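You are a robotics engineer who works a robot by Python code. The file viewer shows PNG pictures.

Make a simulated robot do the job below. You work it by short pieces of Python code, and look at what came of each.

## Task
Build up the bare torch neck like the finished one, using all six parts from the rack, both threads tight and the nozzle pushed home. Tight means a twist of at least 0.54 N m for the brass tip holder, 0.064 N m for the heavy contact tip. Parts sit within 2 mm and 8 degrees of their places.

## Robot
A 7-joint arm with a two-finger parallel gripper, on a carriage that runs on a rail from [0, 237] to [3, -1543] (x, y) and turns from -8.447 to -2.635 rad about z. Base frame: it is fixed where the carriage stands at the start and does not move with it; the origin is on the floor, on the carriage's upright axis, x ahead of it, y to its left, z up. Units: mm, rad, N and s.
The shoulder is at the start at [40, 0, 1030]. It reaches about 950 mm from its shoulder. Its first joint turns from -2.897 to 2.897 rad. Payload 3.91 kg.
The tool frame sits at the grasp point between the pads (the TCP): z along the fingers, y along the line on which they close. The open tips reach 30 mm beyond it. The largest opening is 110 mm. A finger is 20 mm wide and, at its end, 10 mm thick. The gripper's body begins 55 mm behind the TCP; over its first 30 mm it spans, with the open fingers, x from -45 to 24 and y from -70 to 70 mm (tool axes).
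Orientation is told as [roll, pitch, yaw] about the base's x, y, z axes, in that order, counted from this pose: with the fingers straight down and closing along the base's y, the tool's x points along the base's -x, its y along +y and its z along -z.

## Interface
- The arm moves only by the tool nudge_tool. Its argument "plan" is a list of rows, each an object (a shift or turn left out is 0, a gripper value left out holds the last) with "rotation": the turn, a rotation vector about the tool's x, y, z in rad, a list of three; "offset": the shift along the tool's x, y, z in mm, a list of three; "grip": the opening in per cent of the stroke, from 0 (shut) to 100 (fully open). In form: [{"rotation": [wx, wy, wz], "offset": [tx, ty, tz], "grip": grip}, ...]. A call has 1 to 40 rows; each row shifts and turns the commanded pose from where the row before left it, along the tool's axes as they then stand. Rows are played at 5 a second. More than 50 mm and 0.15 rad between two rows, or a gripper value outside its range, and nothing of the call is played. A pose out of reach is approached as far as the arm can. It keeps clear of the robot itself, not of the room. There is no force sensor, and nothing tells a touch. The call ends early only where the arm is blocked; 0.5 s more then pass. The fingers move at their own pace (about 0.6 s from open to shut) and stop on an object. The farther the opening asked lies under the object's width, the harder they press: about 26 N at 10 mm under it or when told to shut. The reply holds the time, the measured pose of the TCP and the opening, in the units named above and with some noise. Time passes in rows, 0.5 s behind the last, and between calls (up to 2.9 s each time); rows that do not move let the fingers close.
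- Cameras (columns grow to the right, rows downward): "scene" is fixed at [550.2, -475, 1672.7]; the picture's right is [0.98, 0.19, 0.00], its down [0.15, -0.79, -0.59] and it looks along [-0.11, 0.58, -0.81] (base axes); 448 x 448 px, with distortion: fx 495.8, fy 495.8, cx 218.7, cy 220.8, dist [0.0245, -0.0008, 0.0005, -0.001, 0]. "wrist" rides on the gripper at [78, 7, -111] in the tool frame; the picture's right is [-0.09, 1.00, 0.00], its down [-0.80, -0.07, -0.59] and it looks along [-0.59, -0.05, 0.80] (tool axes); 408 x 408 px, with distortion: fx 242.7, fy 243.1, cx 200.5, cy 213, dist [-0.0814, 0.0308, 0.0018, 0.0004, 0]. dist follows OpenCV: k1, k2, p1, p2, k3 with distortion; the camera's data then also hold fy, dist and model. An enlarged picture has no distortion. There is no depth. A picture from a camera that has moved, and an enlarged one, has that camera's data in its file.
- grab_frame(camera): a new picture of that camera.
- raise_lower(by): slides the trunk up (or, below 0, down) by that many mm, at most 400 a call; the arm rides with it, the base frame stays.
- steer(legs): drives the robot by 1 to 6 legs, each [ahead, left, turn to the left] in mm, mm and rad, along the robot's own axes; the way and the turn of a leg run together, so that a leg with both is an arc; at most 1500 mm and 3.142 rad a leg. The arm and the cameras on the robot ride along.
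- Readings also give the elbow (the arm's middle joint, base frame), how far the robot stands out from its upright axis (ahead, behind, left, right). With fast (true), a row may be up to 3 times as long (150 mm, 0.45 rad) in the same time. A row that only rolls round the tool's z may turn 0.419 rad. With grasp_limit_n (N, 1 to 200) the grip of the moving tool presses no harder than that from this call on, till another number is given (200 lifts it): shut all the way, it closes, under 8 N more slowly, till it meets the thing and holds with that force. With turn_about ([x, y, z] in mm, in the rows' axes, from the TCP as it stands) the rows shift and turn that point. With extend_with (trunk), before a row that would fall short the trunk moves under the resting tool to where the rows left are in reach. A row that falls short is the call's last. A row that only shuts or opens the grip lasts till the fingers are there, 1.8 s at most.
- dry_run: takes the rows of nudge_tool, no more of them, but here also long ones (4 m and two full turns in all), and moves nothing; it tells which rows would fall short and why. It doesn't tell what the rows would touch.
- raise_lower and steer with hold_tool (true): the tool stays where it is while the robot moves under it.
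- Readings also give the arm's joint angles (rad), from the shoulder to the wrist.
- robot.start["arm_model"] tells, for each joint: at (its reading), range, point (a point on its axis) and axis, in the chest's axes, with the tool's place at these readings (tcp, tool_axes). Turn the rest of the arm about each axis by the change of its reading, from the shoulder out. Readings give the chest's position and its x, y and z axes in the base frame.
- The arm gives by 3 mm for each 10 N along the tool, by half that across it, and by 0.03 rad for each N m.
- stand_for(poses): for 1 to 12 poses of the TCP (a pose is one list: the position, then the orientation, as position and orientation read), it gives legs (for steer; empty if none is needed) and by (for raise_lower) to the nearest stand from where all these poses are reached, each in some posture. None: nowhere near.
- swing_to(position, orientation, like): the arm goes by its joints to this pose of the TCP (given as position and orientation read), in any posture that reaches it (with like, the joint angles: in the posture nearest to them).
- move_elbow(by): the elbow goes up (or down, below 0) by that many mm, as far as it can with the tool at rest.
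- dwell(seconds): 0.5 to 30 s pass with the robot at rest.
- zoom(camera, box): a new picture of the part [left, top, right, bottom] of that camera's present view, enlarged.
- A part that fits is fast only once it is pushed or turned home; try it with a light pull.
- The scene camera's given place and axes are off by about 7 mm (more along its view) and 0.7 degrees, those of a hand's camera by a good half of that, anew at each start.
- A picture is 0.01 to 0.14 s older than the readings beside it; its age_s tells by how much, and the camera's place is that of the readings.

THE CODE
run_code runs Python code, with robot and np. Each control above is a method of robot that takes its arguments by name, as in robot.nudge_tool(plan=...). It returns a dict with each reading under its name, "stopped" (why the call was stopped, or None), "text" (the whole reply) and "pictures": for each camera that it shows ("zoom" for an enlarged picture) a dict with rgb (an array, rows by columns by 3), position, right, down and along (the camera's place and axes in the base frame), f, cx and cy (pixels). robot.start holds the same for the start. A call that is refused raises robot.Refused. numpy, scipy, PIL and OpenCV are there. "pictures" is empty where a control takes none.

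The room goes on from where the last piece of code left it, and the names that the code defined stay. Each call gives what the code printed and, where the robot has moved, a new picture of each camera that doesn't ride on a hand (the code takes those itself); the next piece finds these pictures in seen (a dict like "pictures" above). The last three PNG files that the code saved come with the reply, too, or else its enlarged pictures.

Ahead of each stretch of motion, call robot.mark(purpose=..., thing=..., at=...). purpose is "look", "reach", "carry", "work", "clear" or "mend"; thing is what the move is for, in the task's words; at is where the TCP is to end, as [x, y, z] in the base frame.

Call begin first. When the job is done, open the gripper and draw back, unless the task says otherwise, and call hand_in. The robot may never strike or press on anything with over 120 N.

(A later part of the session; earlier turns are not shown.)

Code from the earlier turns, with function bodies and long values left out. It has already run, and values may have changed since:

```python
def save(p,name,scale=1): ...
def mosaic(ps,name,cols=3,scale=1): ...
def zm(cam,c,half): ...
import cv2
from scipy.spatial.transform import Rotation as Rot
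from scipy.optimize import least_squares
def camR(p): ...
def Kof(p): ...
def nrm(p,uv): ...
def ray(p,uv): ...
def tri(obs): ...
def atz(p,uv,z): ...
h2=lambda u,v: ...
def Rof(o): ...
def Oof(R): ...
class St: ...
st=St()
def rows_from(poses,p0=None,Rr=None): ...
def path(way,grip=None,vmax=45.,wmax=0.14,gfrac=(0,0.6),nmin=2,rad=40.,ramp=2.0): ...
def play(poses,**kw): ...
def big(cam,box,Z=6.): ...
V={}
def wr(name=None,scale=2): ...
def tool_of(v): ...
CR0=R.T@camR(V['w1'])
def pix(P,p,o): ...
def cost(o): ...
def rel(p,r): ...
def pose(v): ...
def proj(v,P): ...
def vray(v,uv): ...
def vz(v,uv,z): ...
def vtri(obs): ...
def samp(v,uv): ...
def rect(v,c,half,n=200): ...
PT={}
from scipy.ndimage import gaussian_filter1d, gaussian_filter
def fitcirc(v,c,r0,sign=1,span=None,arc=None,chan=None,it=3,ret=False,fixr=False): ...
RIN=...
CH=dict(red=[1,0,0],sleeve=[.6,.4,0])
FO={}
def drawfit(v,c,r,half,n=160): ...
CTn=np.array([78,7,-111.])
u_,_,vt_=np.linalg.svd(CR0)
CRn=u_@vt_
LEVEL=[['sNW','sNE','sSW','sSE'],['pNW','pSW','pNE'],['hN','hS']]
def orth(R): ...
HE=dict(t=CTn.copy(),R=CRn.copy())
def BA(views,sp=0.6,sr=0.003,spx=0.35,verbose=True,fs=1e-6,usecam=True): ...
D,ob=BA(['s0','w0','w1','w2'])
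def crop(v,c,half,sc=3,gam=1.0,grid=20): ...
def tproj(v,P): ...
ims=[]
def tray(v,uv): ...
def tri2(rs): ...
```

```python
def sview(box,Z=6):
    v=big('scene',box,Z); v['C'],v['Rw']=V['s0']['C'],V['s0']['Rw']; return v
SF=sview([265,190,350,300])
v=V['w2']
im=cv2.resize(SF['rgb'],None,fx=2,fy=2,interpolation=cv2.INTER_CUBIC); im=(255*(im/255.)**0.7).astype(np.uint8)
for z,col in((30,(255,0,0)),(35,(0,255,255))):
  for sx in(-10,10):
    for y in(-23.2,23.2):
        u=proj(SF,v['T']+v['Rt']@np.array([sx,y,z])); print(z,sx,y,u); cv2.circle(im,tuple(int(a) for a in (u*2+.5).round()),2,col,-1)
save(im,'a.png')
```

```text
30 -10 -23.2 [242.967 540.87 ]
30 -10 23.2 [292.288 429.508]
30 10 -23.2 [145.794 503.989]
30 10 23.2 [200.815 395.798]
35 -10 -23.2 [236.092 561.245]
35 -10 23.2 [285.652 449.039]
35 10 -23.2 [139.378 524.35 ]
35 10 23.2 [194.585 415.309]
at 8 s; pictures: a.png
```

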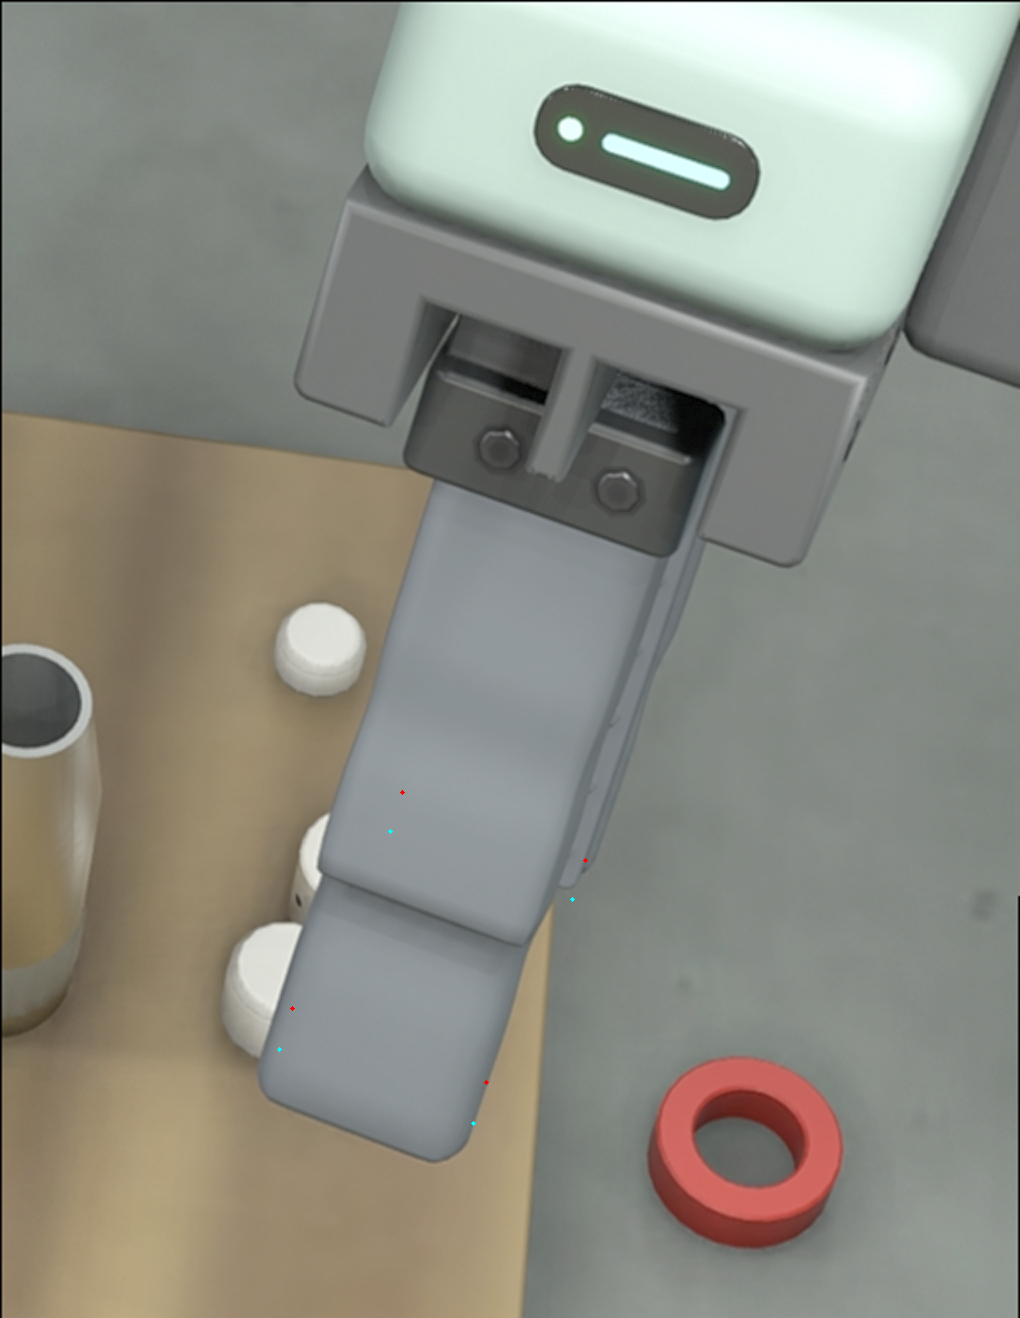

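```python
TIPC=HE['R'].T@(np.array([0.0,-0.94,34.8])-HE['t'])   # fingertip centre in the camera's frame
YC=HE['R'].T@np.array([-0.2,52,0]); YC/=np.linalg.norm(YC)
import inspect
def BA(views,sp=0.6,sr=0.003,spx=0.25,verbose=True,fs=1e-6,usecam=True,tipsd=(0.3,0.15,1.0)):
    names=sorted({n for (n,k) in FO if k in views and sum((n,kk) in FO for kk in views)>=2})
    ni={n:i for i,n in enumerate(names)}; nv=len(views)
    R0s={k:orth(camR(V[k])) for k in views}
    obs={k:[n for n in names if (n,k) in FO] for k in views}
    IDX={k:[ni[n] for n in obs[k]] for k in views}; UV={k:np.array([FO[(n,k)] for n in obs[k]]).reshape(-1,2) for k in views}
    RO={k:Rof(V[k]['ori']) for k in views}
    def unpack(x):
        cams={k:(np.array(V[k]['position'])+x[6*i:6*i+3],cv2.Rodrigues(x[6*i+3:6*i+6]*1e-3)[0]@R0s[k]) for i,k in enumerate(views)}
        b=6*nv; return cams,x[b:b+6],x[b+6:b+12],x[b+12:b+14],x[b+14:].reshape(-1,3)
    def rv(M): return 0.5*np.array([M[2,1]-M[1,2],M[0,2]-M[2,0],M[1,0]-M[0,1]])
    def f(x,det=False):
        cams,he,co,ff,P=unpack(x); res=[];D={}
        t=CTn+he[:3]; Rh=CRn@cv2.Rodrigues(he[3:]*1e-3)[0]; Rco=cv2.Rodrigues(co[3:]*1e-3)[0]
        for k in views:
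            v=V[k];C,R=cams[k]
            c=(P[IDX[k]]-C)@R; fk=v['f']*(1+ff[0 if v['cam']=='wrist' else 1]*1e-3)
            e=np.c_[v['cx']+fk*c[:,0]/c[:,2],v['cy']+fk*c[:,1]/c[:,2]]-UV[k]
            sig=np.hypot(spx,0.04*v['f']/c[:,2])[:,None]
            en=e/sig; en=en/np.sqrt(np.sqrt(1+(en**2).sum(1,keepdims=True)/4)); res.append(en.ravel())
            if v['cam']=='wrist':
                Rt=R@Rh.T; pt=C-Rt@t
                dp=pt-v['tcp']; dr=rv(Rt@RO[k].T)
                res+= [dp/sp,dr/sr]
                dc=C+R@co[:3]-v['position']; dcr=rv(R@Rco@R0s[k].T)
                if usecam: res+=[dc/1.0,dcr/0.003]
                D[k]=(e,pt,Rt,dp,dr,dc,dcr)
            else:
                res+=[(C-v['position'])/12,rv(R@R0s[k].T)/0.012]; D[k]=(e,)
        res+=[he[:3]/5,he[3:]/7,co[:3]/5,co[3:]/7,ff/(fs*1e3),(t+Rh@TIPC-[0,0,30])/np.array(tipsd),[(Rh@YC)[0]/0.003]]
        for g in LEVEL:
            z=np.array([P[ni[n],2] for n in g if n in ni]); res.append((z-z.mean())/0.05)
        return D if det else np.concatenate(res)
    x0=np.r_[np.zeros(6*nv+14),np.array([PT[n] for n in names]).ravel()]
    s=least_squares(f,x0,method='lm'); cams,he,co,ff,P=unpack(s.x); D=f(s.x,True)
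    for k in views: V[k]['C'],V[k]['Rw']=cams[k]
    for n in names: PT[n]=P[ni[n]].copy()
    HE['t']=CTn+he[:3];HE['R']=CRn@Rot.from_rotvec(he[3:]*1e-3).as_matrix(); HE['tip']=HE['t']+HE['R']@TIPC
    sd=np.sqrt(np.diag(np.linalg.inv(s.jac.T@s.jac)))
    for k in views:
        if V[k]['cam']=='wrist': V[k]['T']=D[k][1];V[k]['Rt']=D[k][2]
    if verbose:
        print('cost',round(2*s.cost,1),'dof',len(s.fun)-len(x0),'handeye',HE['t'],he[3:],'sd',sd[6*nv:6*nv+6],'camoff',co,'tip',HE['tip'])
        for k in (views if verbose is True else views[-verbose:]):
            d=D[k]
            if len(d)>1:
                cm=V[k].get('cmd')
                print(k,'n',len(d[0]),'rms',np.sqrt((d[0]**2).mean()).round(2),'true-read',d[3].round(2),(d[4]*1e3).round(1),'cam',d[5].round(2),(d[6]*1e3).round(1),*(('true-cmd',(d[1]-cm[0]).round(2),(Rot.from_matrix(d[2]@Rof(cm[1]).T).as_rotvec()*1e3).round(1)) if cm else ()))
            else: print(k,'rms',np.sqrt((d[0]**2).mean()).round(2),V[k]['C']-V[k]['position'])
    return D,obs
VIEWS=['s0','w0','w1','w2']
D,ob=BA(VIEWS)
for n in PT: print(n,PT[n])
def side(v,c,z0,z1,half,sc=12,gam=0.8,tool=False):
    """picture warped on the upright plane through c that faces the camera"""
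    C=HE['t'] if tool else pose(v)[0]; d=(np.array(c[:2])-C[:2]); d/=np.linalg.norm(d); e=np.array([d[1],-d[0]])
    a=np.arange(-half*sc,half*sc+1)/sc; z=z1-np.arange(0,(z1-z0)*sc+1)/sc
    A,Z=np.meshgrid(a,z); P=np.stack([c[0]+A*e[0],c[1]+A*e[1],Z],-1)
    im=(255*(samp(v,proj(v,P)).clip(0,255)/255)**gam).astype(np.uint8)
    return im
def overlay(v,c,prof,half,sc=4,gam=0.8,zc=None,step=12):
    zc=np.mean([p[1] for p in prof]) if zc is None else zc
    u=proj(v,[c[0],c[1],zc]); half=int(half); im=crop(v,u,half,sc,gam,grid=0); x0,y0=int(u[0]-half),int(u[1]-half)
    th=np.radians(np.arange(0,360,step))
    for i,(r_,z) in enumerate(prof):
        q=(proj(v,np.c_[c[0]+r_*np.cos(th),c[1]+r_*np.sin(th),np.full(len(th),z)])-[x0,y0]+.5)*sc-.5
        for a in q: cv2.circle(im,(int(round(a[0])),int(round(a[1]))),1,[(0,255,255),(255,0,255),(0,255,0),(0,0,255)][i%4],-1)
    return im
def fitz(v,c,r0,z0,arc_half=60,span=1.5,sign=0,far=False):
    """height of a level circle of known centre and radius from its near (or far) arc"""
    C=pose(v)[0]; a0=np.arctan2(C[1]-c[1],C[0]-c[0])+(np.pi if far else 0); th=a0+np.radians(np.arange(-arc_half,arc_half+1,3.))
    zz=np.arange(z0-span,z0+span,0.02)
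    P=np.stack(np.broadcast_arrays((c[0]+r0*np.cos(th))[:,None],(c[1]+r0*np.sin(th))[:,None],zz[None]),-1)
    G=gaussian_filter1d(samp(v,proj(v,P)),10,axis=1,order=1,mode='nearest'); g=np.linalg.norm(G,axis=2) if sign==0 else sign*G.mean(2)
    return zz[g.mean(0).argmax()]
ROUT=dict(red=13.6,sleeve=9.6,diff=9.1,noz=8.6,neck=7.5,holder=4.8)
for n in ROUT:
    o=[]
    for k in VIEWS:
        if (n,k) in FO:
            ci,ri,_=fitcirc(V[k],PT[n],RIN[n],chan=CH.get(n),span=0.8)
            C=pose(V[k])[0]; a0=np.degrees(np.arctan2(PT[n][1]-C[1],PT[n][0]-C[0]))
            th=np.radians(a0+np.arange(-80,81,3.)); rr=np.arange(ROUT[n]-1,ROUT[n]+1,0.01)
            P=np.stack([PT[n][0]+np.outer(np.cos(th),rr),PT[n][1]+np.outer(np.sin(th),rr),np.full((len(th),len(rr)),PT[n][2])],-1)
            g=np.linalg.norm(gaussian_filter1d(samp(V[k],proj(V[k],P)),10,axis=1,order=1,mode='nearest'),axis=2).mean(0)
            o.append((k,float(round(ri,2)),float(round(rr[g.argmax()],2))))
    print(n,o)
```

```text
cost 34.7 dof 81 handeye [  77.756   10.699 -116.883] [ 7.614  5.115 -3.775] sd [0.417 0.356 0.845 1.961 1.953 1.89 ] camoff [-4.326 -4.045  3.83  -5.046 -5.129  2.474] tip [ 0.031 -0.002 31.216]
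s0 rms 0.09 [  1.031   5.415 -16.978]
w0 n 12 rms 0.17 true-read [-0.49  0.29 -0.02] [ 1.4 -0.1  0.1] cam [ 0.8  -0.36 -0.43] [-0.2  0.   1.5]
w1 n 14 rms 0.09 true-read [ 0.49  0.21 -0.32] [ 0.2 -0.6 -0.6] cam [0.26 0.48 0.65] [1.  2.  0.4] true-cmd [ 0.59 -1.59 -0.12] [4.4 2.9 5.4]
w2 n 8 rms 0.1 true-read [-0.13 -0.62  0.29] [-1.   2.3 -0.7] cam [-0.72  0.17  0.01] [ 0.4 -1.9 -0.3] true-cmd [-1.13 -0.12 -0.21] [ 4.3 -1.1 -0.7]
sNW [483.964  94.381 864.52 ]
sNE [627.958  94.499 864.527]
sSW [484.051 -99.548 864.519]
sSE [628.061 -99.489 864.523]
pNW [ 526.127 -216.524  860.123]
pSW [ 526.122 -268.55   860.114]
pNE [ 626.118 -216.493  860.107]
hN [515.967  62.401 863.27 ]
hS [595.941 -67.522 863.277]
red [668.161  -9.231 859.014]
sleeve [ 444.049 -110.607  864.591]
diff [605.098  16.918 879.485]
noz [551.113  -1.638 938.013]
holder [445.454 118.325 886.672]
tip [ 529.863 -178.056  887.25 ]
neck [ 545.918 -242.617  989.771]
red [('s0', 8.43, 14.04), ('w0', 8.35, 13.94), ('w1', 8.42, 13.93), ('w2', 8.44, 13.7)]
sleeve [('s0', 8.44, 9.85), ('w0', 8.43, 8.74), ('w1', 8.5, 9.76)]
diff [('s0', 5.87, 9.4), ('w0', 5.83, 9.45), ('w1', 5.84, 9.47)]
noz [('s0', 8.11, 8.12), ('w1', 8.02, 8.02)]
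neck [('s0', 4.47, 6.71), ('w1', 4.38, 6.68), ('w2', 4.38, 6.67)]
holder [('s0', 3.62, 4.55), ('w0', 3.34, 4.53)]
at 8 s; pictures: none, as the robot has not moved
```

```python
ZT=851.2
PROF=dict(
red=[(14,859.0),(8.4,859.0),(14,ZT)],
sleeve=[(9.9,864.6),(8.45,864.6),(9.9,ZT)],
diff=[(9.5,879.5),(5.85,879.5),(9.5,863.3)],
neck=[(4.4,989.8),(7.75,989.3),(7.75,968),(12,968),(12,958)],
holder=[(5.3,886.6),(7.5,872),(9.3,863),(4,ZT)],
tip=[(2.4,887.2),(6,870),(6,858),(3,ZT)],
noz=[(9.3,938),(12.5,915),(12.5,863.3)])
def show(names,views,half=None,sc=3,name='a.png',step=15):
    ims=[]
    for n in names:
        for k in views[n] if isinstance(views,dict) else views:
            v=V[k]; pr=PROF[n]; zs=[p[1] for p in pr]; zc=(max(zs)+min(zs))/2
            hh=max(max(p[0] for p in pr)*1.35,(max(zs)-min(zs))*0.55)*v['f']/((np.r_[PT[n][:2],zc]-v['C'])@v['Rw'][:,2])*1.15
            s_=max(1,int(round(230/hh))); ims.append(overlay(v,PT[n],pr,230//s_,s_,zc=zc,step=step))
    mosaic(ims,name,cols=3)
show(['red','sleeve','diff'],dict(red=['s0','w0','w2'],sleeve=['s0','w0','w1'],diff=['s0','w0','w1']))
show(['neck','holder','tip','noz'],dict(neck=['s0','w1','w2'],holder=['s0','w0'],tip=['s0','w0','w2'],noz=['s0']),name='b.png')
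```

```text
at 8 s; pictures: a.png, b.png
```

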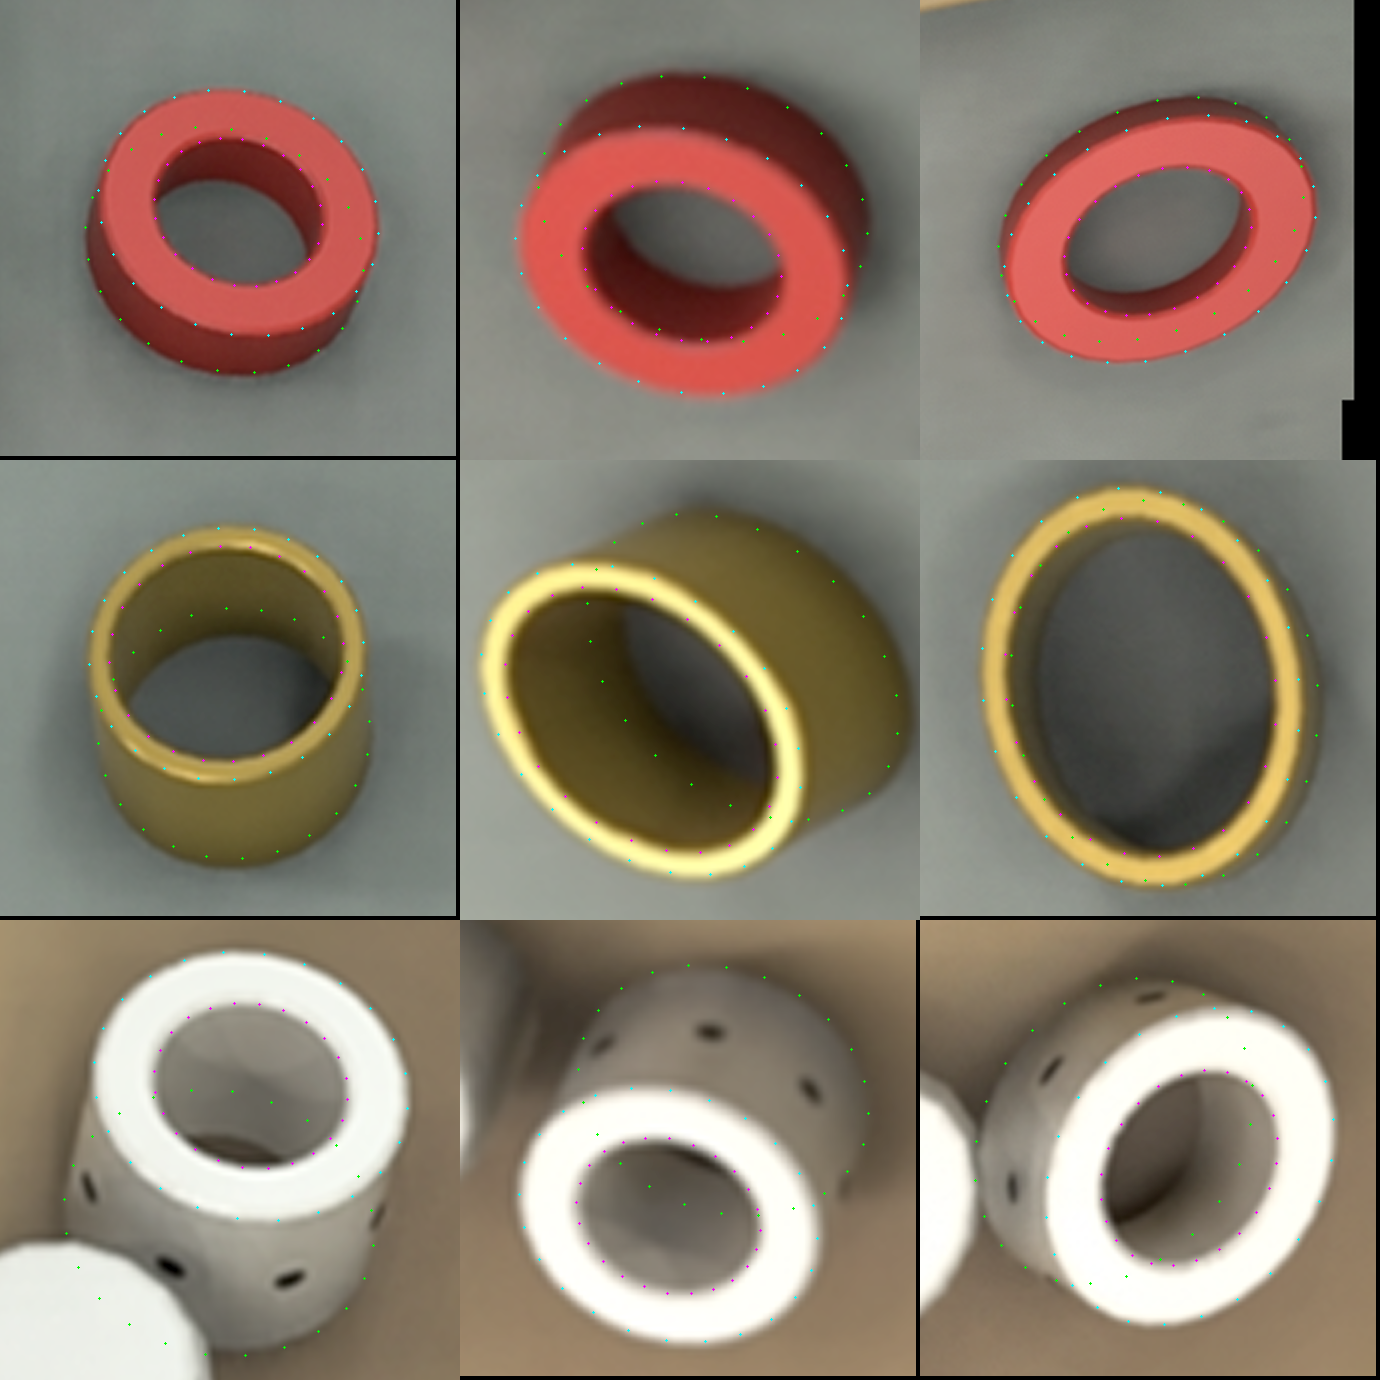

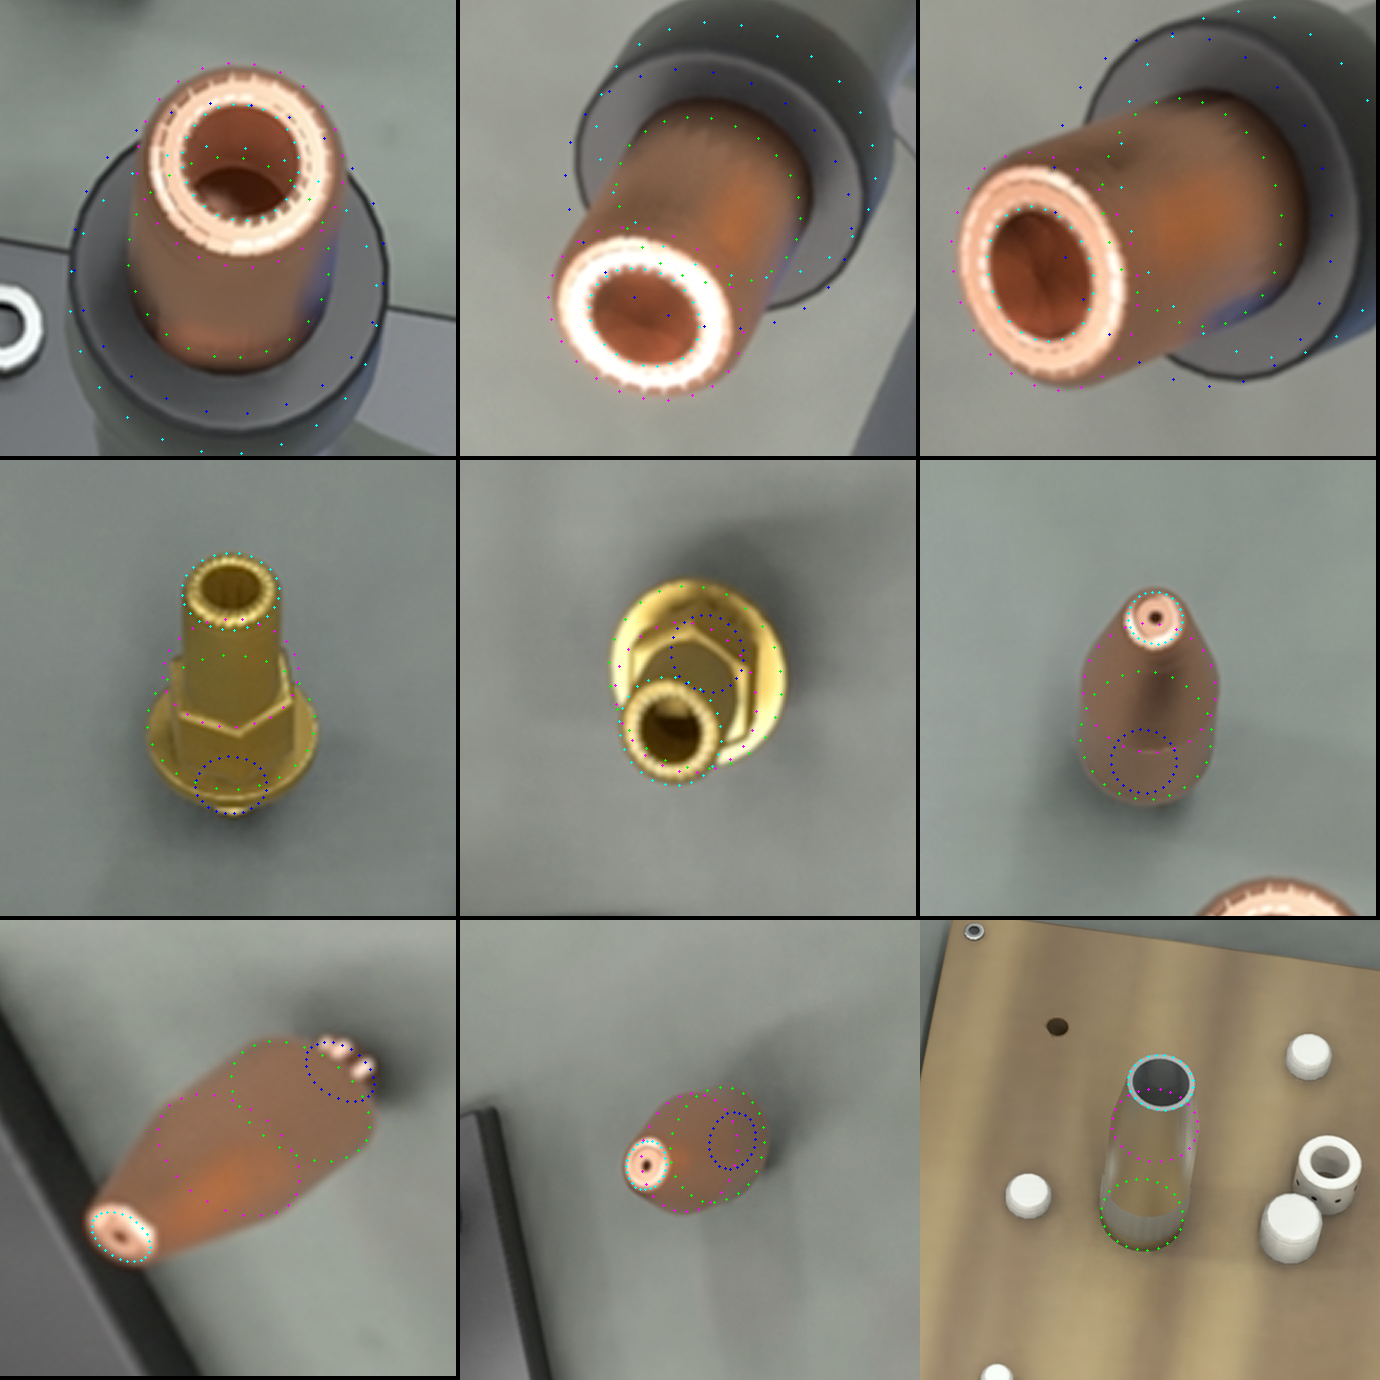

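```python
for k in ('s0','w0'):
    print(k,'red bottom',fitz(V[k],PT['red'],14,850.8,sign=0),'inner',fitz(V[k],PT['red'],8.25,850.8,far=True,arc_half=40),'sleeve',fitz(V[k],PT['sleeve'],9.95,850.5,span=2),'inner',fitz(V[k],PT['sleeve'],8.35,850.5,far=True,arc_half=40,span=2))
for k in ('s0','w1','w2'):
    print(k,'collar',fitz(V[k],PT['neck'],12,966,span=3),'cu',fitz(V[k],PT['neck'],8,966,span=3))
RIN.update(sNW=1.8,sNE=1.8,sSW=1.8,sSE=1.8,pNW=2.08,pSW=2.08,pNE=2.08,hN=3.42,hS=4.35,red=8.42,sleeve=8.45,diff=5.85,noz=8.05,holder=3.45,tip=0.55,neck=4.4)
ACTIVE=set(RIN)
def coarse(v,c,r0,chan=None,srch=2.5,sign=1):
    half=r0+srch+1.; n=int(2*half/0.1)+1; g=np.linspace(-half,half,n); X,Y=np.meshgrid(g,g)
    uv=proj(v,np.stack([c[0]+X,c[1]+Y,np.full_like(X,c[2])],-1))
    I=samp(v,uv)@np.array(chan if chan is not None else [1/3]*3,np.float32); I=gaussian_filter(I,1.5)
    gy,gx=np.gradient(I); m=np.hypot(gx,gy); s_=1/(m+1.0); gx*=s_; gy*=s_
    kk=int(r0/0.1)+4; a=np.arange(-kk,kk+1)*(g[1]-g[0]); A,B=np.meshgrid(a,a); Rr=np.hypot(A,B)+1e-9; Wt=np.exp(-((Rr-r0)/0.12)**2/2); Wt/=Wt.sum()
    S=sign*(cv2.filter2D(gx.astype(np.float32),-1,(Wt*A/Rr).astype(np.float32))+cv2.filter2D(gy.astype(np.float32),-1,(Wt*B/Rr).astype(np.float32)))
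    S[np.hypot(X,Y)>srch]=-1; j=np.unravel_index(S.argmax(),S.shape)
    return np.array([c[0]+X[j],c[1]+Y[j],c[2]]),float(S[j])
def guess(v):
    R=Rof(v['ori']); v['T']=v['tcp'].copy(); v['Rt']=R; v['C']=v['tcp']+R@HE['t']; v['Rw']=R@HE['R']
def detect(k,names=None,thr=0.45):
    v=V[k]; v['fl']=v['rgb'].astype(np.float32); H,Wd=v['rgb'].shape[:2]; out=[]
    for n in sorted(names or ACTIVE):
        P=PT[n]; cc=(P-v['C'])@v['Rw']
        if cc[2]<50: continue
        u=proj(v,P); m=(RIN[n]+1)*v['f']/cc[2]
        if not(m<u[0]<Wd-m and m<u[1]<H-m): continue
        c,sc=coarse(v,P,RIN[n],CH.get(n))
        if sc<thr: out.append((n,'x',round(sc,2))); continue
        c,r_,mad=fitcirc(v,c,RIN[n],chan=CH.get(n),span=0.4)
        if abs(r_-RIN[n])<0.25 and mad<0.08: FO[(n,k)]=proj(v,c); out.append((n,round(sc,2),(c-P)[:2].round(1).tolist()))
        else: out.append((n,'bad',round(float(r_),2),round(mad,2)))
    print(out)
def shot(k,box=[0,0,408,250],settle=True,Z=6.):
    if settle: st.r=robot.dwell(seconds=0.5)
    v=big('wrist',box,Z); v['cmd']=(st.p.copy(),Oof(st.R)); guess(v); V[k]=v; v['fl']=v['rgb'].astype(np.float32); return v
tgt=[668.2,-9.2,935]
robot.mark(purpose='reach',thing='red insulating ring',at=[668.2,-9.2,883])
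play(path([((655,-30,1040),(-0.05,0,0)),(tgt,(0,0,0))],rad=60))
v=shot('w3'); detect('w3'); save(v,'a.png',0.55)
```

```text
s0 red bottom 850.4999999999989 inner 850.5199999999988 sleeve 849.3999999999992 inner 849.6799999999989
w0 red bottom 850.4999999999989 inner 850.5399999999988 sleeve 849.2399999999993 inner 849.3799999999992
s0 collar 964.2799999999988 cu 964.2199999999989
w1 collar 964.039999999999 cu 964.2199999999989
w2 collar 963.9199999999992 cu 964.079999999999
t 10.2 cmd [668.2  -9.2 935. ] [0. 0. 0.] | meas [665.7, -7.8, 936.2] [-0.001, -0.001, 0.001] w 46.4 q [-0.11, 0.773, -0.204, 1.302, 0.159, 1.08, -0.115] chest [0.1, -0.5, 1030.0]  
[('diff', 0.95, [0.2, 1.3]), ('hS', 0.88, [0.2, 0.8]), ('red', 0.91, [0.6, 1.2]), ('sNE', 0.94, [0.4, 1.7]), ('sSE', 0.95, [0.2, 0.6])]
at 11 s; pictures: scene, a.png
```

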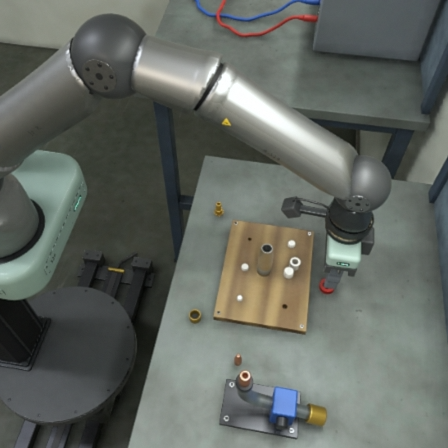

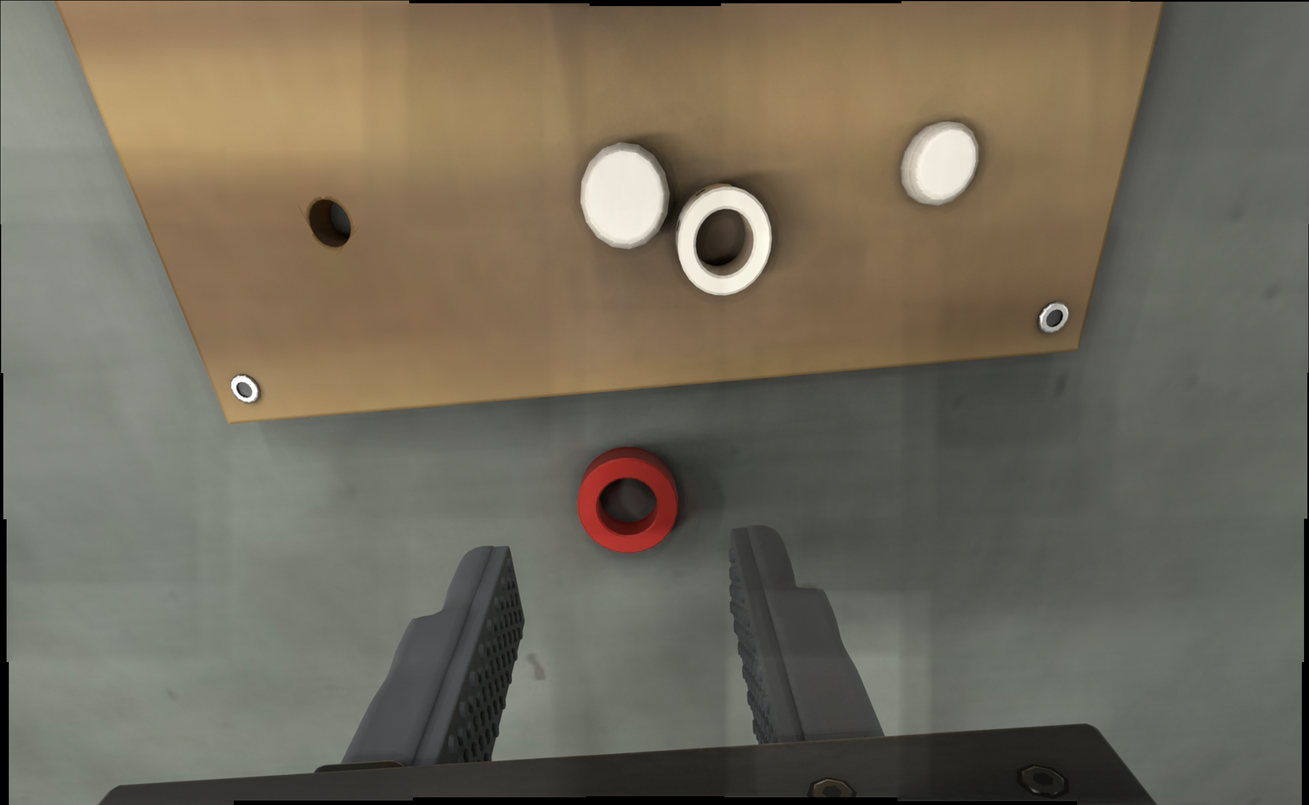

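```python
VIEWS.append('w3'); D,ob=BA(VIEWS); print(st.r['position'],st.r['orientation'])
v=V['w3']
for n in ('red','sleeve','neck','diff','hS'): print(n,PT[n])
print('T',v['T'],Oof(v['Rt']))
for k in ('s0','w0','w3'):
    print(k,'red bottom',fitz(V[k],PT['red'],14,850.3,sign=0),'inner',fitz(V[k],PT['red'],8.25,850.3,far=True,arc_half=40))
zr=PT['red'][2]
save(overlay(v,PT['red'],[(14,zr),(8.42,zr),(14,zr-9),(8.3,zr-9)],130,4,0.6,step=10),'a.png')
```

```text
cost 45.2 dof 97 handeye [  77.798   10.49  -117.15 ] [ 7.985  6.377 -4.056] sd [0.4   0.315 0.823 1.813 1.698 1.753] camoff [-3.895 -4.548  4.449 -5.346 -6.494  2.775] tip [ 0.106 -0.005 30.982]
s0 rms 0.08 [  1.077   6.296 -17.195]
w0 n 12 rms 0.16 true-read [-0.47  0.28  0.3 ] [ 1.2 -0.   0.3] cam [ 0.76 -0.15 -0.65] [-0.4  0.1  1.7]
w1 n 14 rms 0.12 true-read [ 0.57  0.5  -0.24] [ 0.5 -0.6 -0.4] cam [0.41 0.96 0.2 ] [1.2 2.1 0.6] true-cmd [ 0.67 -1.3  -0.04] [4.6 2.9 5.6]
w2 n 8 rms 0.15 true-read [-0.14 -0.4   0.47] [-0.6  1.7 -0.3] cam [-0.88  0.3  -0.4 ] [ 0.8 -2.5 -0. ] true-cmd [-1.14  0.1  -0.03] [ 4.7 -1.8 -0.3]
w3 n 5 rms 0.17 true-read [-0.18 -0.44 -0.54] [-0.5  0.8  0.6] cam [ 0.32 -0.98  1.03] [-0.2  0.3 -0.2] true-cmd [-2.68  0.86  1.16] [-1.5 -2.2  1.6]
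[665.7, -7.9, 936.7] [-0.001, -0.003, 0.001]
red [667.92   -8.451 859.91 ]
sleeve [ 444.137 -110.022  865.464]
neck [ 545.984 -241.799  990.499]
diff [604.826  17.547 880.403]
hS [595.825 -66.798 864.192]
T [665.524  -8.344 936.156] [-0.001 -0.002  0.002]
s0 red bottom 851.3599999999976 inner 851.3599999999976
w0 red bottom 851.3199999999977 inner 851.2999999999977
w3 red bottom 851.3999999999976 inner 851.3199999999977
at 11 s; pictures: a.png
```

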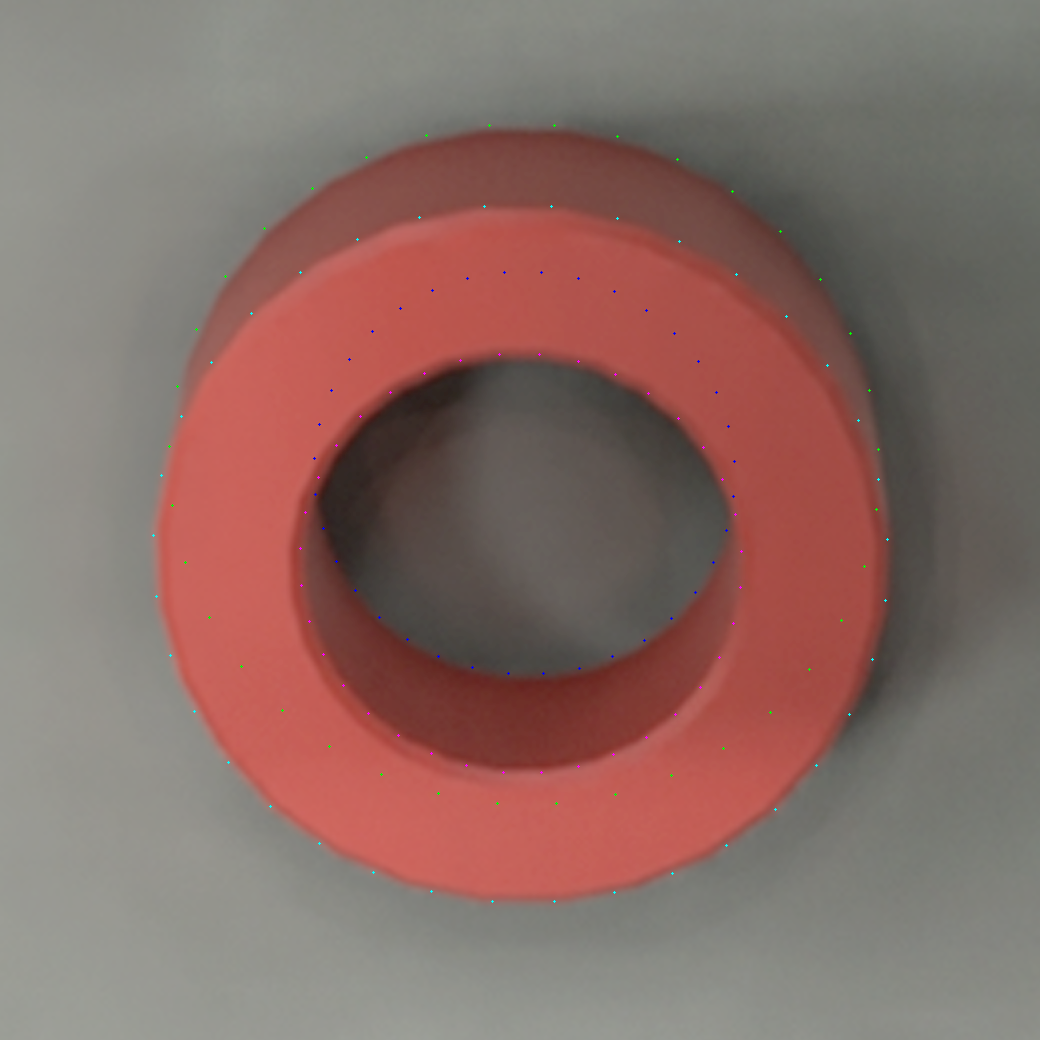

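```python
def to(tgt,ori,T=None,O=None):
    """command that should bring the true pose to tgt, given the true pose T,O now"""
    T=np.array(st.r['position']) if T is None else T
    oc=Oof(st.R); oc[2]=st.yaw
    if O is None: do=np.zeros(3)
    else: do=(np.array(O)-oc+np.pi)%(2*np.pi)-np.pi
    return (np.array(tgt,float)+st.p-T,np.array(ori,float)-do)
play(path([to([*PT['red'][:2],883.6],(0,0,0),v['T'],Oof(v['Rt']))],vmax=22))
v=shot('w4'); detect('w4'); VIEWS.append('w4'); D,ob=BA(VIEWS,verbose=2); print(st.r['position'],st.r['orientation'])
print('ring in tool',v['Rt'].T@(PT['red']-v['T']), 'T',v['T']); save(v,'a.png',0.55)
```

```text
t 12.0 cmd [670.6   -9.31 882.44] [ 0.002  0.002 -0.002] | meas [668.9, -9.5, 882.6] [-0.001, -0.001, 0.001] w 46.4 q [-0.101, 0.846, -0.19, 1.318, 0.169, 0.99, -0.122] chest [-0.0, -0.5, 1030.0]  
[('diff', 0.95, [-0.5, -1.1]), ('hS', 0.91, [-0.5, -0.6]), ('red', 0.86, [-0.9, -1.0]), ('sNE', 0.95, [-0.6, -1.6]), ('sSE', 0.96, [-0.8, -0.3])]
cost 51.3 dof 113 handeye [  77.69    10.574 -117.034] [ 8.414  5.855 -4.132] sd [0.388 0.291 0.814 1.702 1.548 1.66 ] camoff [-3.698 -4.65   4.199 -5.727 -6.036  2.544] tip [ 0.07  -0.004 31.129]
w3 n 5 rms 0.12 true-read [-0.27 -0.74 -0.85] [-0.4  0.6  0.4] cam [ 0.1  -0.99  0.74] [-0.4  0.2 -0.1] true-cmd [-2.77  0.56  0.85] [-1.4 -2.4  1.4]
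w4 n 5 rms 0.12 true-read [0.34 0.73 0.52] [-0.5  0.4  0.3] cam [ 0.68 -0.48  0.49] [ 0.4  0.2 -0.3] true-cmd [-1.16  0.34  0.98] [-3.  -4.8  2.9]
[669.1, -9.7, 882.9] [-0.001, -0.003, 0.001]
ring in tool [ 1.568  0.241 24.124] T [669.437  -8.965 883.42 ]
at 13 s; pictures: scene, a.png
```

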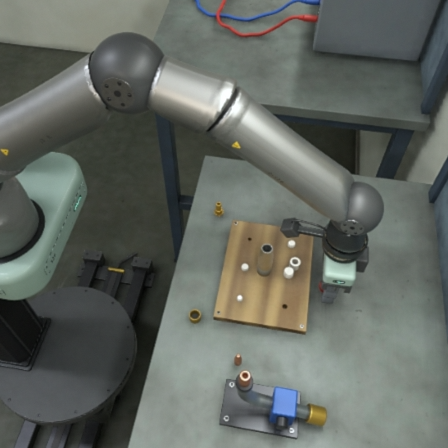

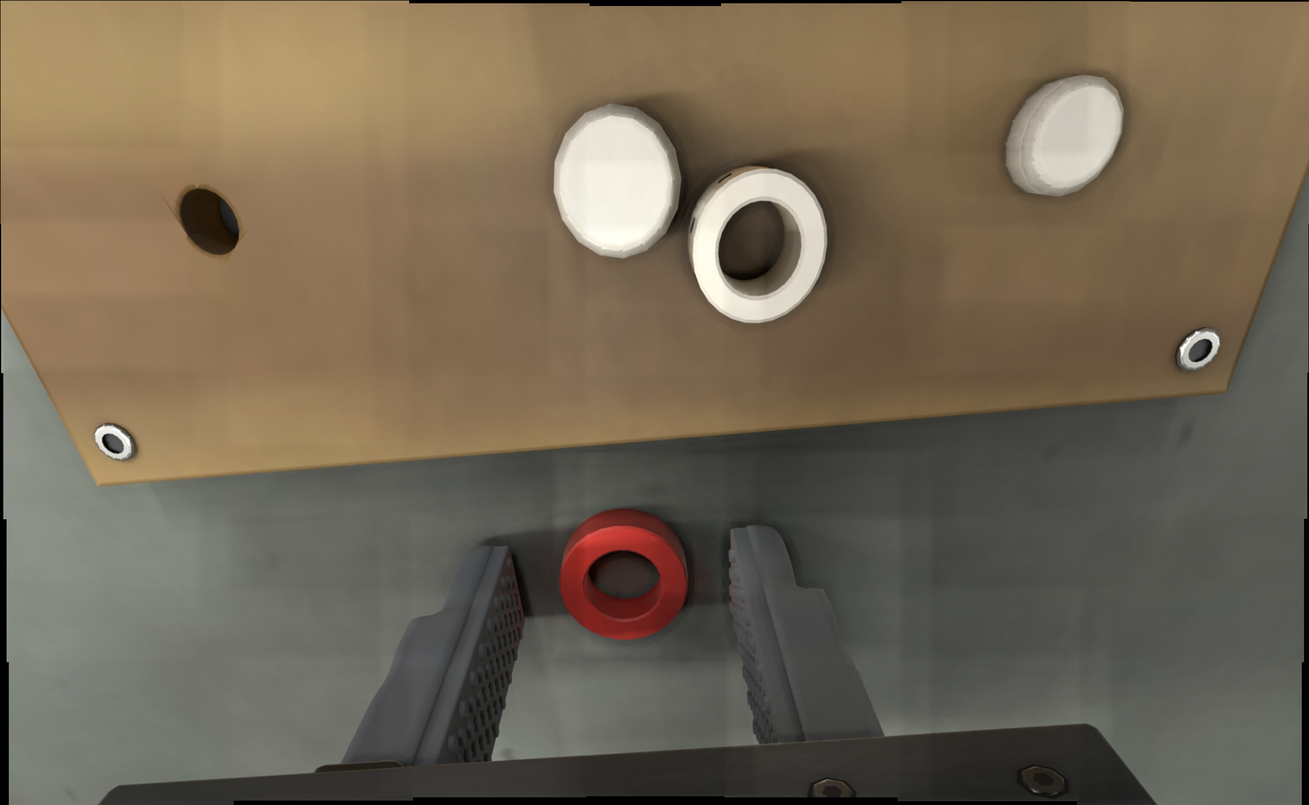

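```python
def grip(g,**kw):
    st.pend_yaw=st.yaw
    return play([(st.p.copy(),st.R.copy(),g)],**kw)
grip(0,grasp_limit_n=16)
ACTIVE.discard('red')
v=shot('w5'); detect('w5'); VIEWS.append('w5'); D,ob=BA(VIEWS,verbose=2); print(st.r['position'],st.r['orientation'],st.r['width'])
c,r_,m=fitcirc(v,PT['red'],8.42,chan=[1,0,0],span=1.0); print(c,r_,m,PT['red'],'in tool',v['Rt'].T@(c-v['T']))
save(crop(v,proj(v,c),250,2,0.7),'a.png')
```

```text
t 13.8 cmd [670.6   -9.31 882.44] [ 0.002  0.002 -0.002] | meas [669.1, -9.9, 883.0] [0.006, -0.001, 0.001] w 26.6 q [-0.096, 0.846, -0.187, 1.318, 0.173, 0.991, -0.126] chest [-0.0, -0.5, 1030.0]  
[('diff', 0.95, [-0.4, -0.8]), ('hS', 0.91, [-0.4, -0.5]), ('sNE', 0.96, [-0.5, -1.0]), ('sSE', 0.96, [-0.6, -0.3])]
cost 54.5 dof 127 handeye [  77.645   10.647 -116.943] [ 8.526  5.427 -4.235] sd [0.381 0.277 0.809 1.635 1.458 1.599] camoff [-3.655 -4.636  4.184 -5.86  -5.893  2.45 ] tip [ 0.048 -0.003 31.227]
w4 n 5 rms 0.09 true-read [0.27 0.55 0.36] [-0.3  0.5  0.2] cam [ 0.67 -0.57  0.26] [ 0.3  0.3 -0.4] true-cmd [-1.22  0.16  0.81] [-2.8 -4.7  2.8]
w5 n 4 rms 0.09 true-read [0.31 0.56 0.34] [-1.  -0.3  0.1] cam [-0.05  0.05  0.69] [ 0.8 -0.2  0.3] true-cmd [-1.18 -0.03  0.89] [ 3.5 -3.4  2.7]
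[669.1, -9.9, 883.0] [0.006, -0.001, 0.001] 26.4
[667.898  -9.185 858.963] 8.345200653410542 0.02345511856173399 [667.926  -8.942 858.963] in tool [ 1.544  0.03  24.373]
at 14 s; pictures: scene, a.png
```

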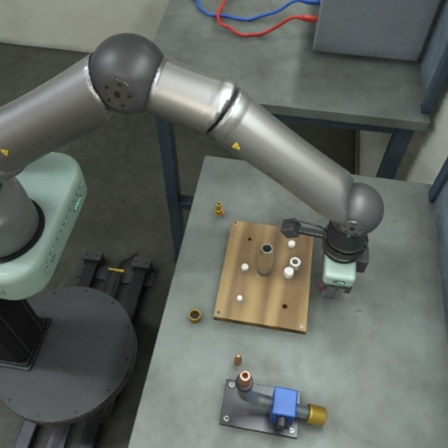

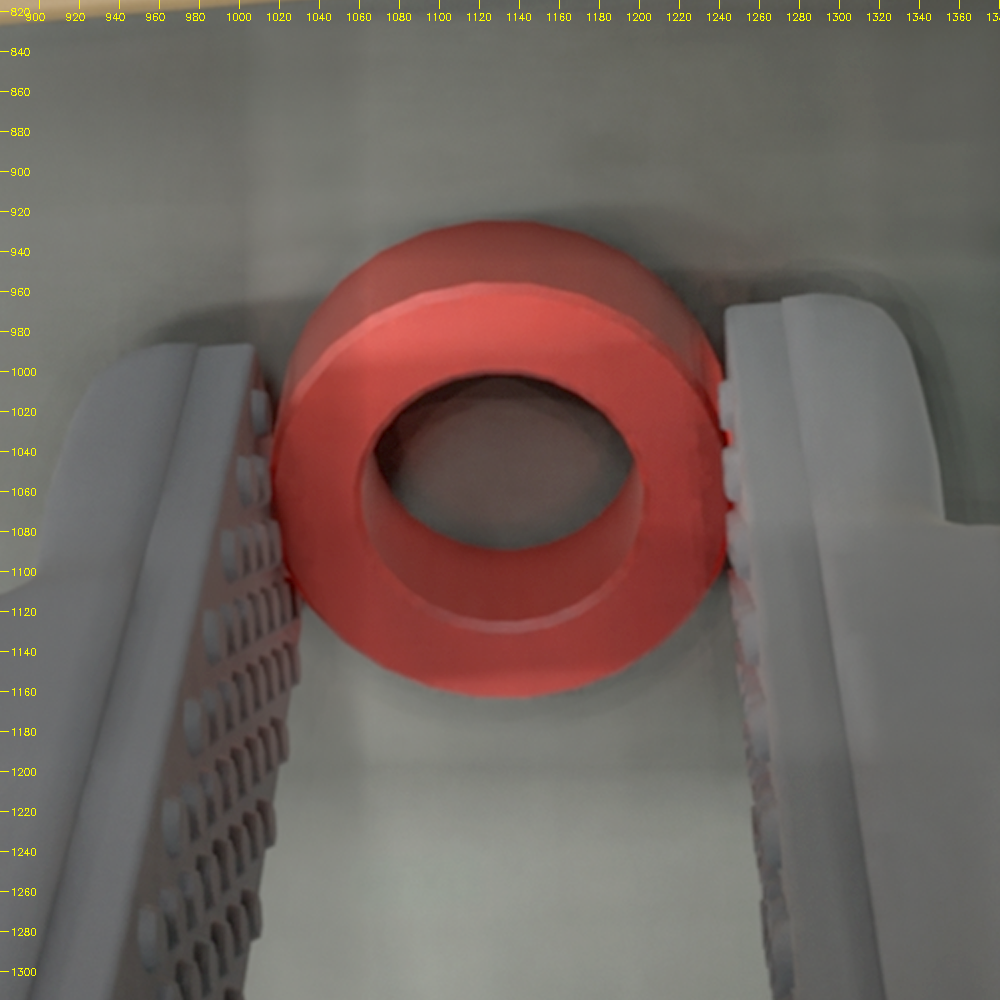

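```python
HELD=v['Rt'].T@(c-v['T'])
N=PT['neck']; print(N)
tg=np.array([N[0]+1.5,N[1],N[2]+42+34])
robot.mark(purpose='carry',thing='red insulating ring',at=[547.5,-242.5,998])
off=np.array([1.2,0,-0.8])
play(path([((668,-12,960),(0,0,0)),((600,-150,1085),(0,0,0)),(tg+off,(0,0,0))],rad=60))
v=shot('w6'); detect('w6'); VIEWS.append('w6'); D,ob=BA(VIEWS,verbose=1); print(st.r['position'],st.r['orientation'],st.r['width'])
def held(v,P,r0,chan=None,span=0.6,arc=None,**kw):
    """fit a rim of the held part in the tool frame"""
    tv=dict(v); tv['C']=HE['t']*[1,-1,-1]; tv['Rw']=np.diag([1.,-1,-1])@HE['R']
    c,r_,m=fitcirc(tv,np.array(P)*[1,-1,-1],r0,chan=chan,span=span,arc=arc,**kw); return c*[1,-1,-1],r_,m
print('held',held(v,HELD,8.4,[1,0,0]),held(V['w5'],HELD,8.4,[1,0,0]))
print('neck',PT['neck'],'in tool',v['Rt'].T@(PT['neck']-v['T']),Oof(v['Rt']))
save(v,'a.png',0.55)
```

```text
[ 545.757 -242.476  989.821]
t 17.0 cmd [ 548.46 -242.48 1065.02] [0. 0. 0.] | meas [547.9, -240.9, 1064.7] [0.006, -0.001, 0.001] w 26.0 q [0.267, 0.489, -0.258, 1.422, 0.133, 1.248, -0.541] chest [-0.0, -0.5, 1030.0]  
[('diff', 0.94, [1.1, 0.2]), ('hS', 0.9, [0.9, -0.1]), ('neck', 0.64, [1.2, -0.4]), ('pNE', 'x', 0.15), ('pNW', 0.95, [0.8, -0.2]), ('pSW', 0.94, [0.8, -0.2]), ('sSE', 0.93, [1.0, -0.1]), ('sSW', 0.95, [0.8, -0.1]), ('tip', 0.95, [0.8, -0.2])]
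cost 62.9 dof 149 handeye [  77.697   10.661 -116.901] [ 8.214  5.597 -5.223] sd [0.365 0.263 0.801 1.485 1.347 1.458] camoff [-3.631 -4.671  4.031 -5.494 -6.078  3.258] tip [ 0.05   0.01  31.243]
w6 n 8 rms 0.11 true-read [-0.79  0.33 -0.21] [-0.9 -1.5  0.4] cam [ 0.05  0.02 -0.69] [-0.3 -1.8 -1.4] true-cmd [-1.35  1.81 -0.23] [ 5.1 -2.5  1.4]
[547.9, -241.0, 1065.0] [0.006, -0.001, 0.001] 26.0
held (array([ 1.685,  0.078, 24.373]), np.float64(8.489654234547004), 0.036033065900413594) (array([ 1.558,  0.049, 24.373]), np.float64(8.342911516769595), 0.02464578453206198)
neck [ 546.109 -242.546  990.019] in tool [ 1.188 -2.257 74.762] [ 0.005 -0.002  0.001]
at 17 s; pictures: scene, a.png
```

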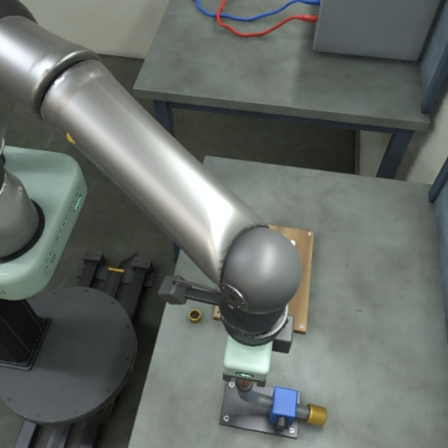

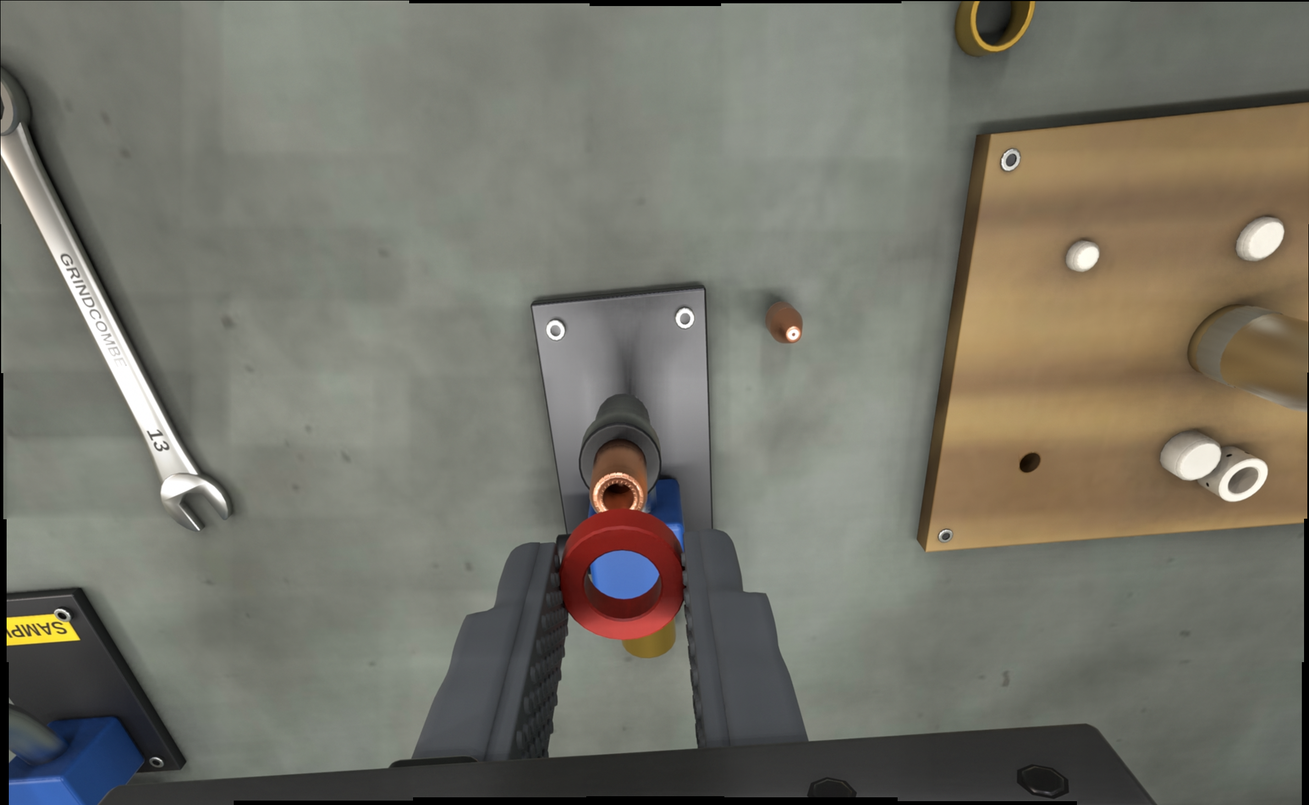

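```python
N=PT['neck'].copy()
for k in ('s0','w1','w2','w6'):
    C=V[k]['C']; a0=np.degrees(np.arctan2(C[1]-N[1],C[0]-N[0]))
    print(k,fitcirc(V[k],[N[0],N[1],964.4],11.95,sign=0,span=0.5,arc=[(a0-110,a0+110)]))
save(overlay(v,N,[(4.4,N[2]),(8,N[2]-1.5),(8,964.4),(12,964.4)],130,4,0.7,step=10),'a.png')
def place(pt_tool,pt_world,v=None,yaw=None):
    """command that puts a tool point on a world point with the tool upright, from the true pose of view v"""
    yaw=st.yaw if yaw is None else yaw
    T=v['T'] if v is not None else np.array(st.r['position']); Rt=v['Rt'] if v is not None else Rof(st.r['orientation'])
    oc=Oof(st.R); oc[2]=yaw
    Rn=Rof(oc)@st.R.T@Rt
    return (st.p+np.array(pt_world)-Rn@np.array(pt_tool)-T,oc)
```

```text
s0 (array([ 546.176, -242.134,  964.4  ]), np.float64(12.361205546803003), 0.07369967417009526)
w1 (array([ 546.287, -242.819,  964.4  ]), np.float64(12.365041948640073), 0.062108935112287614)
w2 (array([ 546.17 , -242.815,  964.4  ]), np.float64(12.3667479807078), 0.054612861232399966)
w6 (array([ 545.964, -242.488,  964.4  ]), np.float64(11.860248650820372), 0.022764609190951468)
at 17 s; pictures: a.png
```

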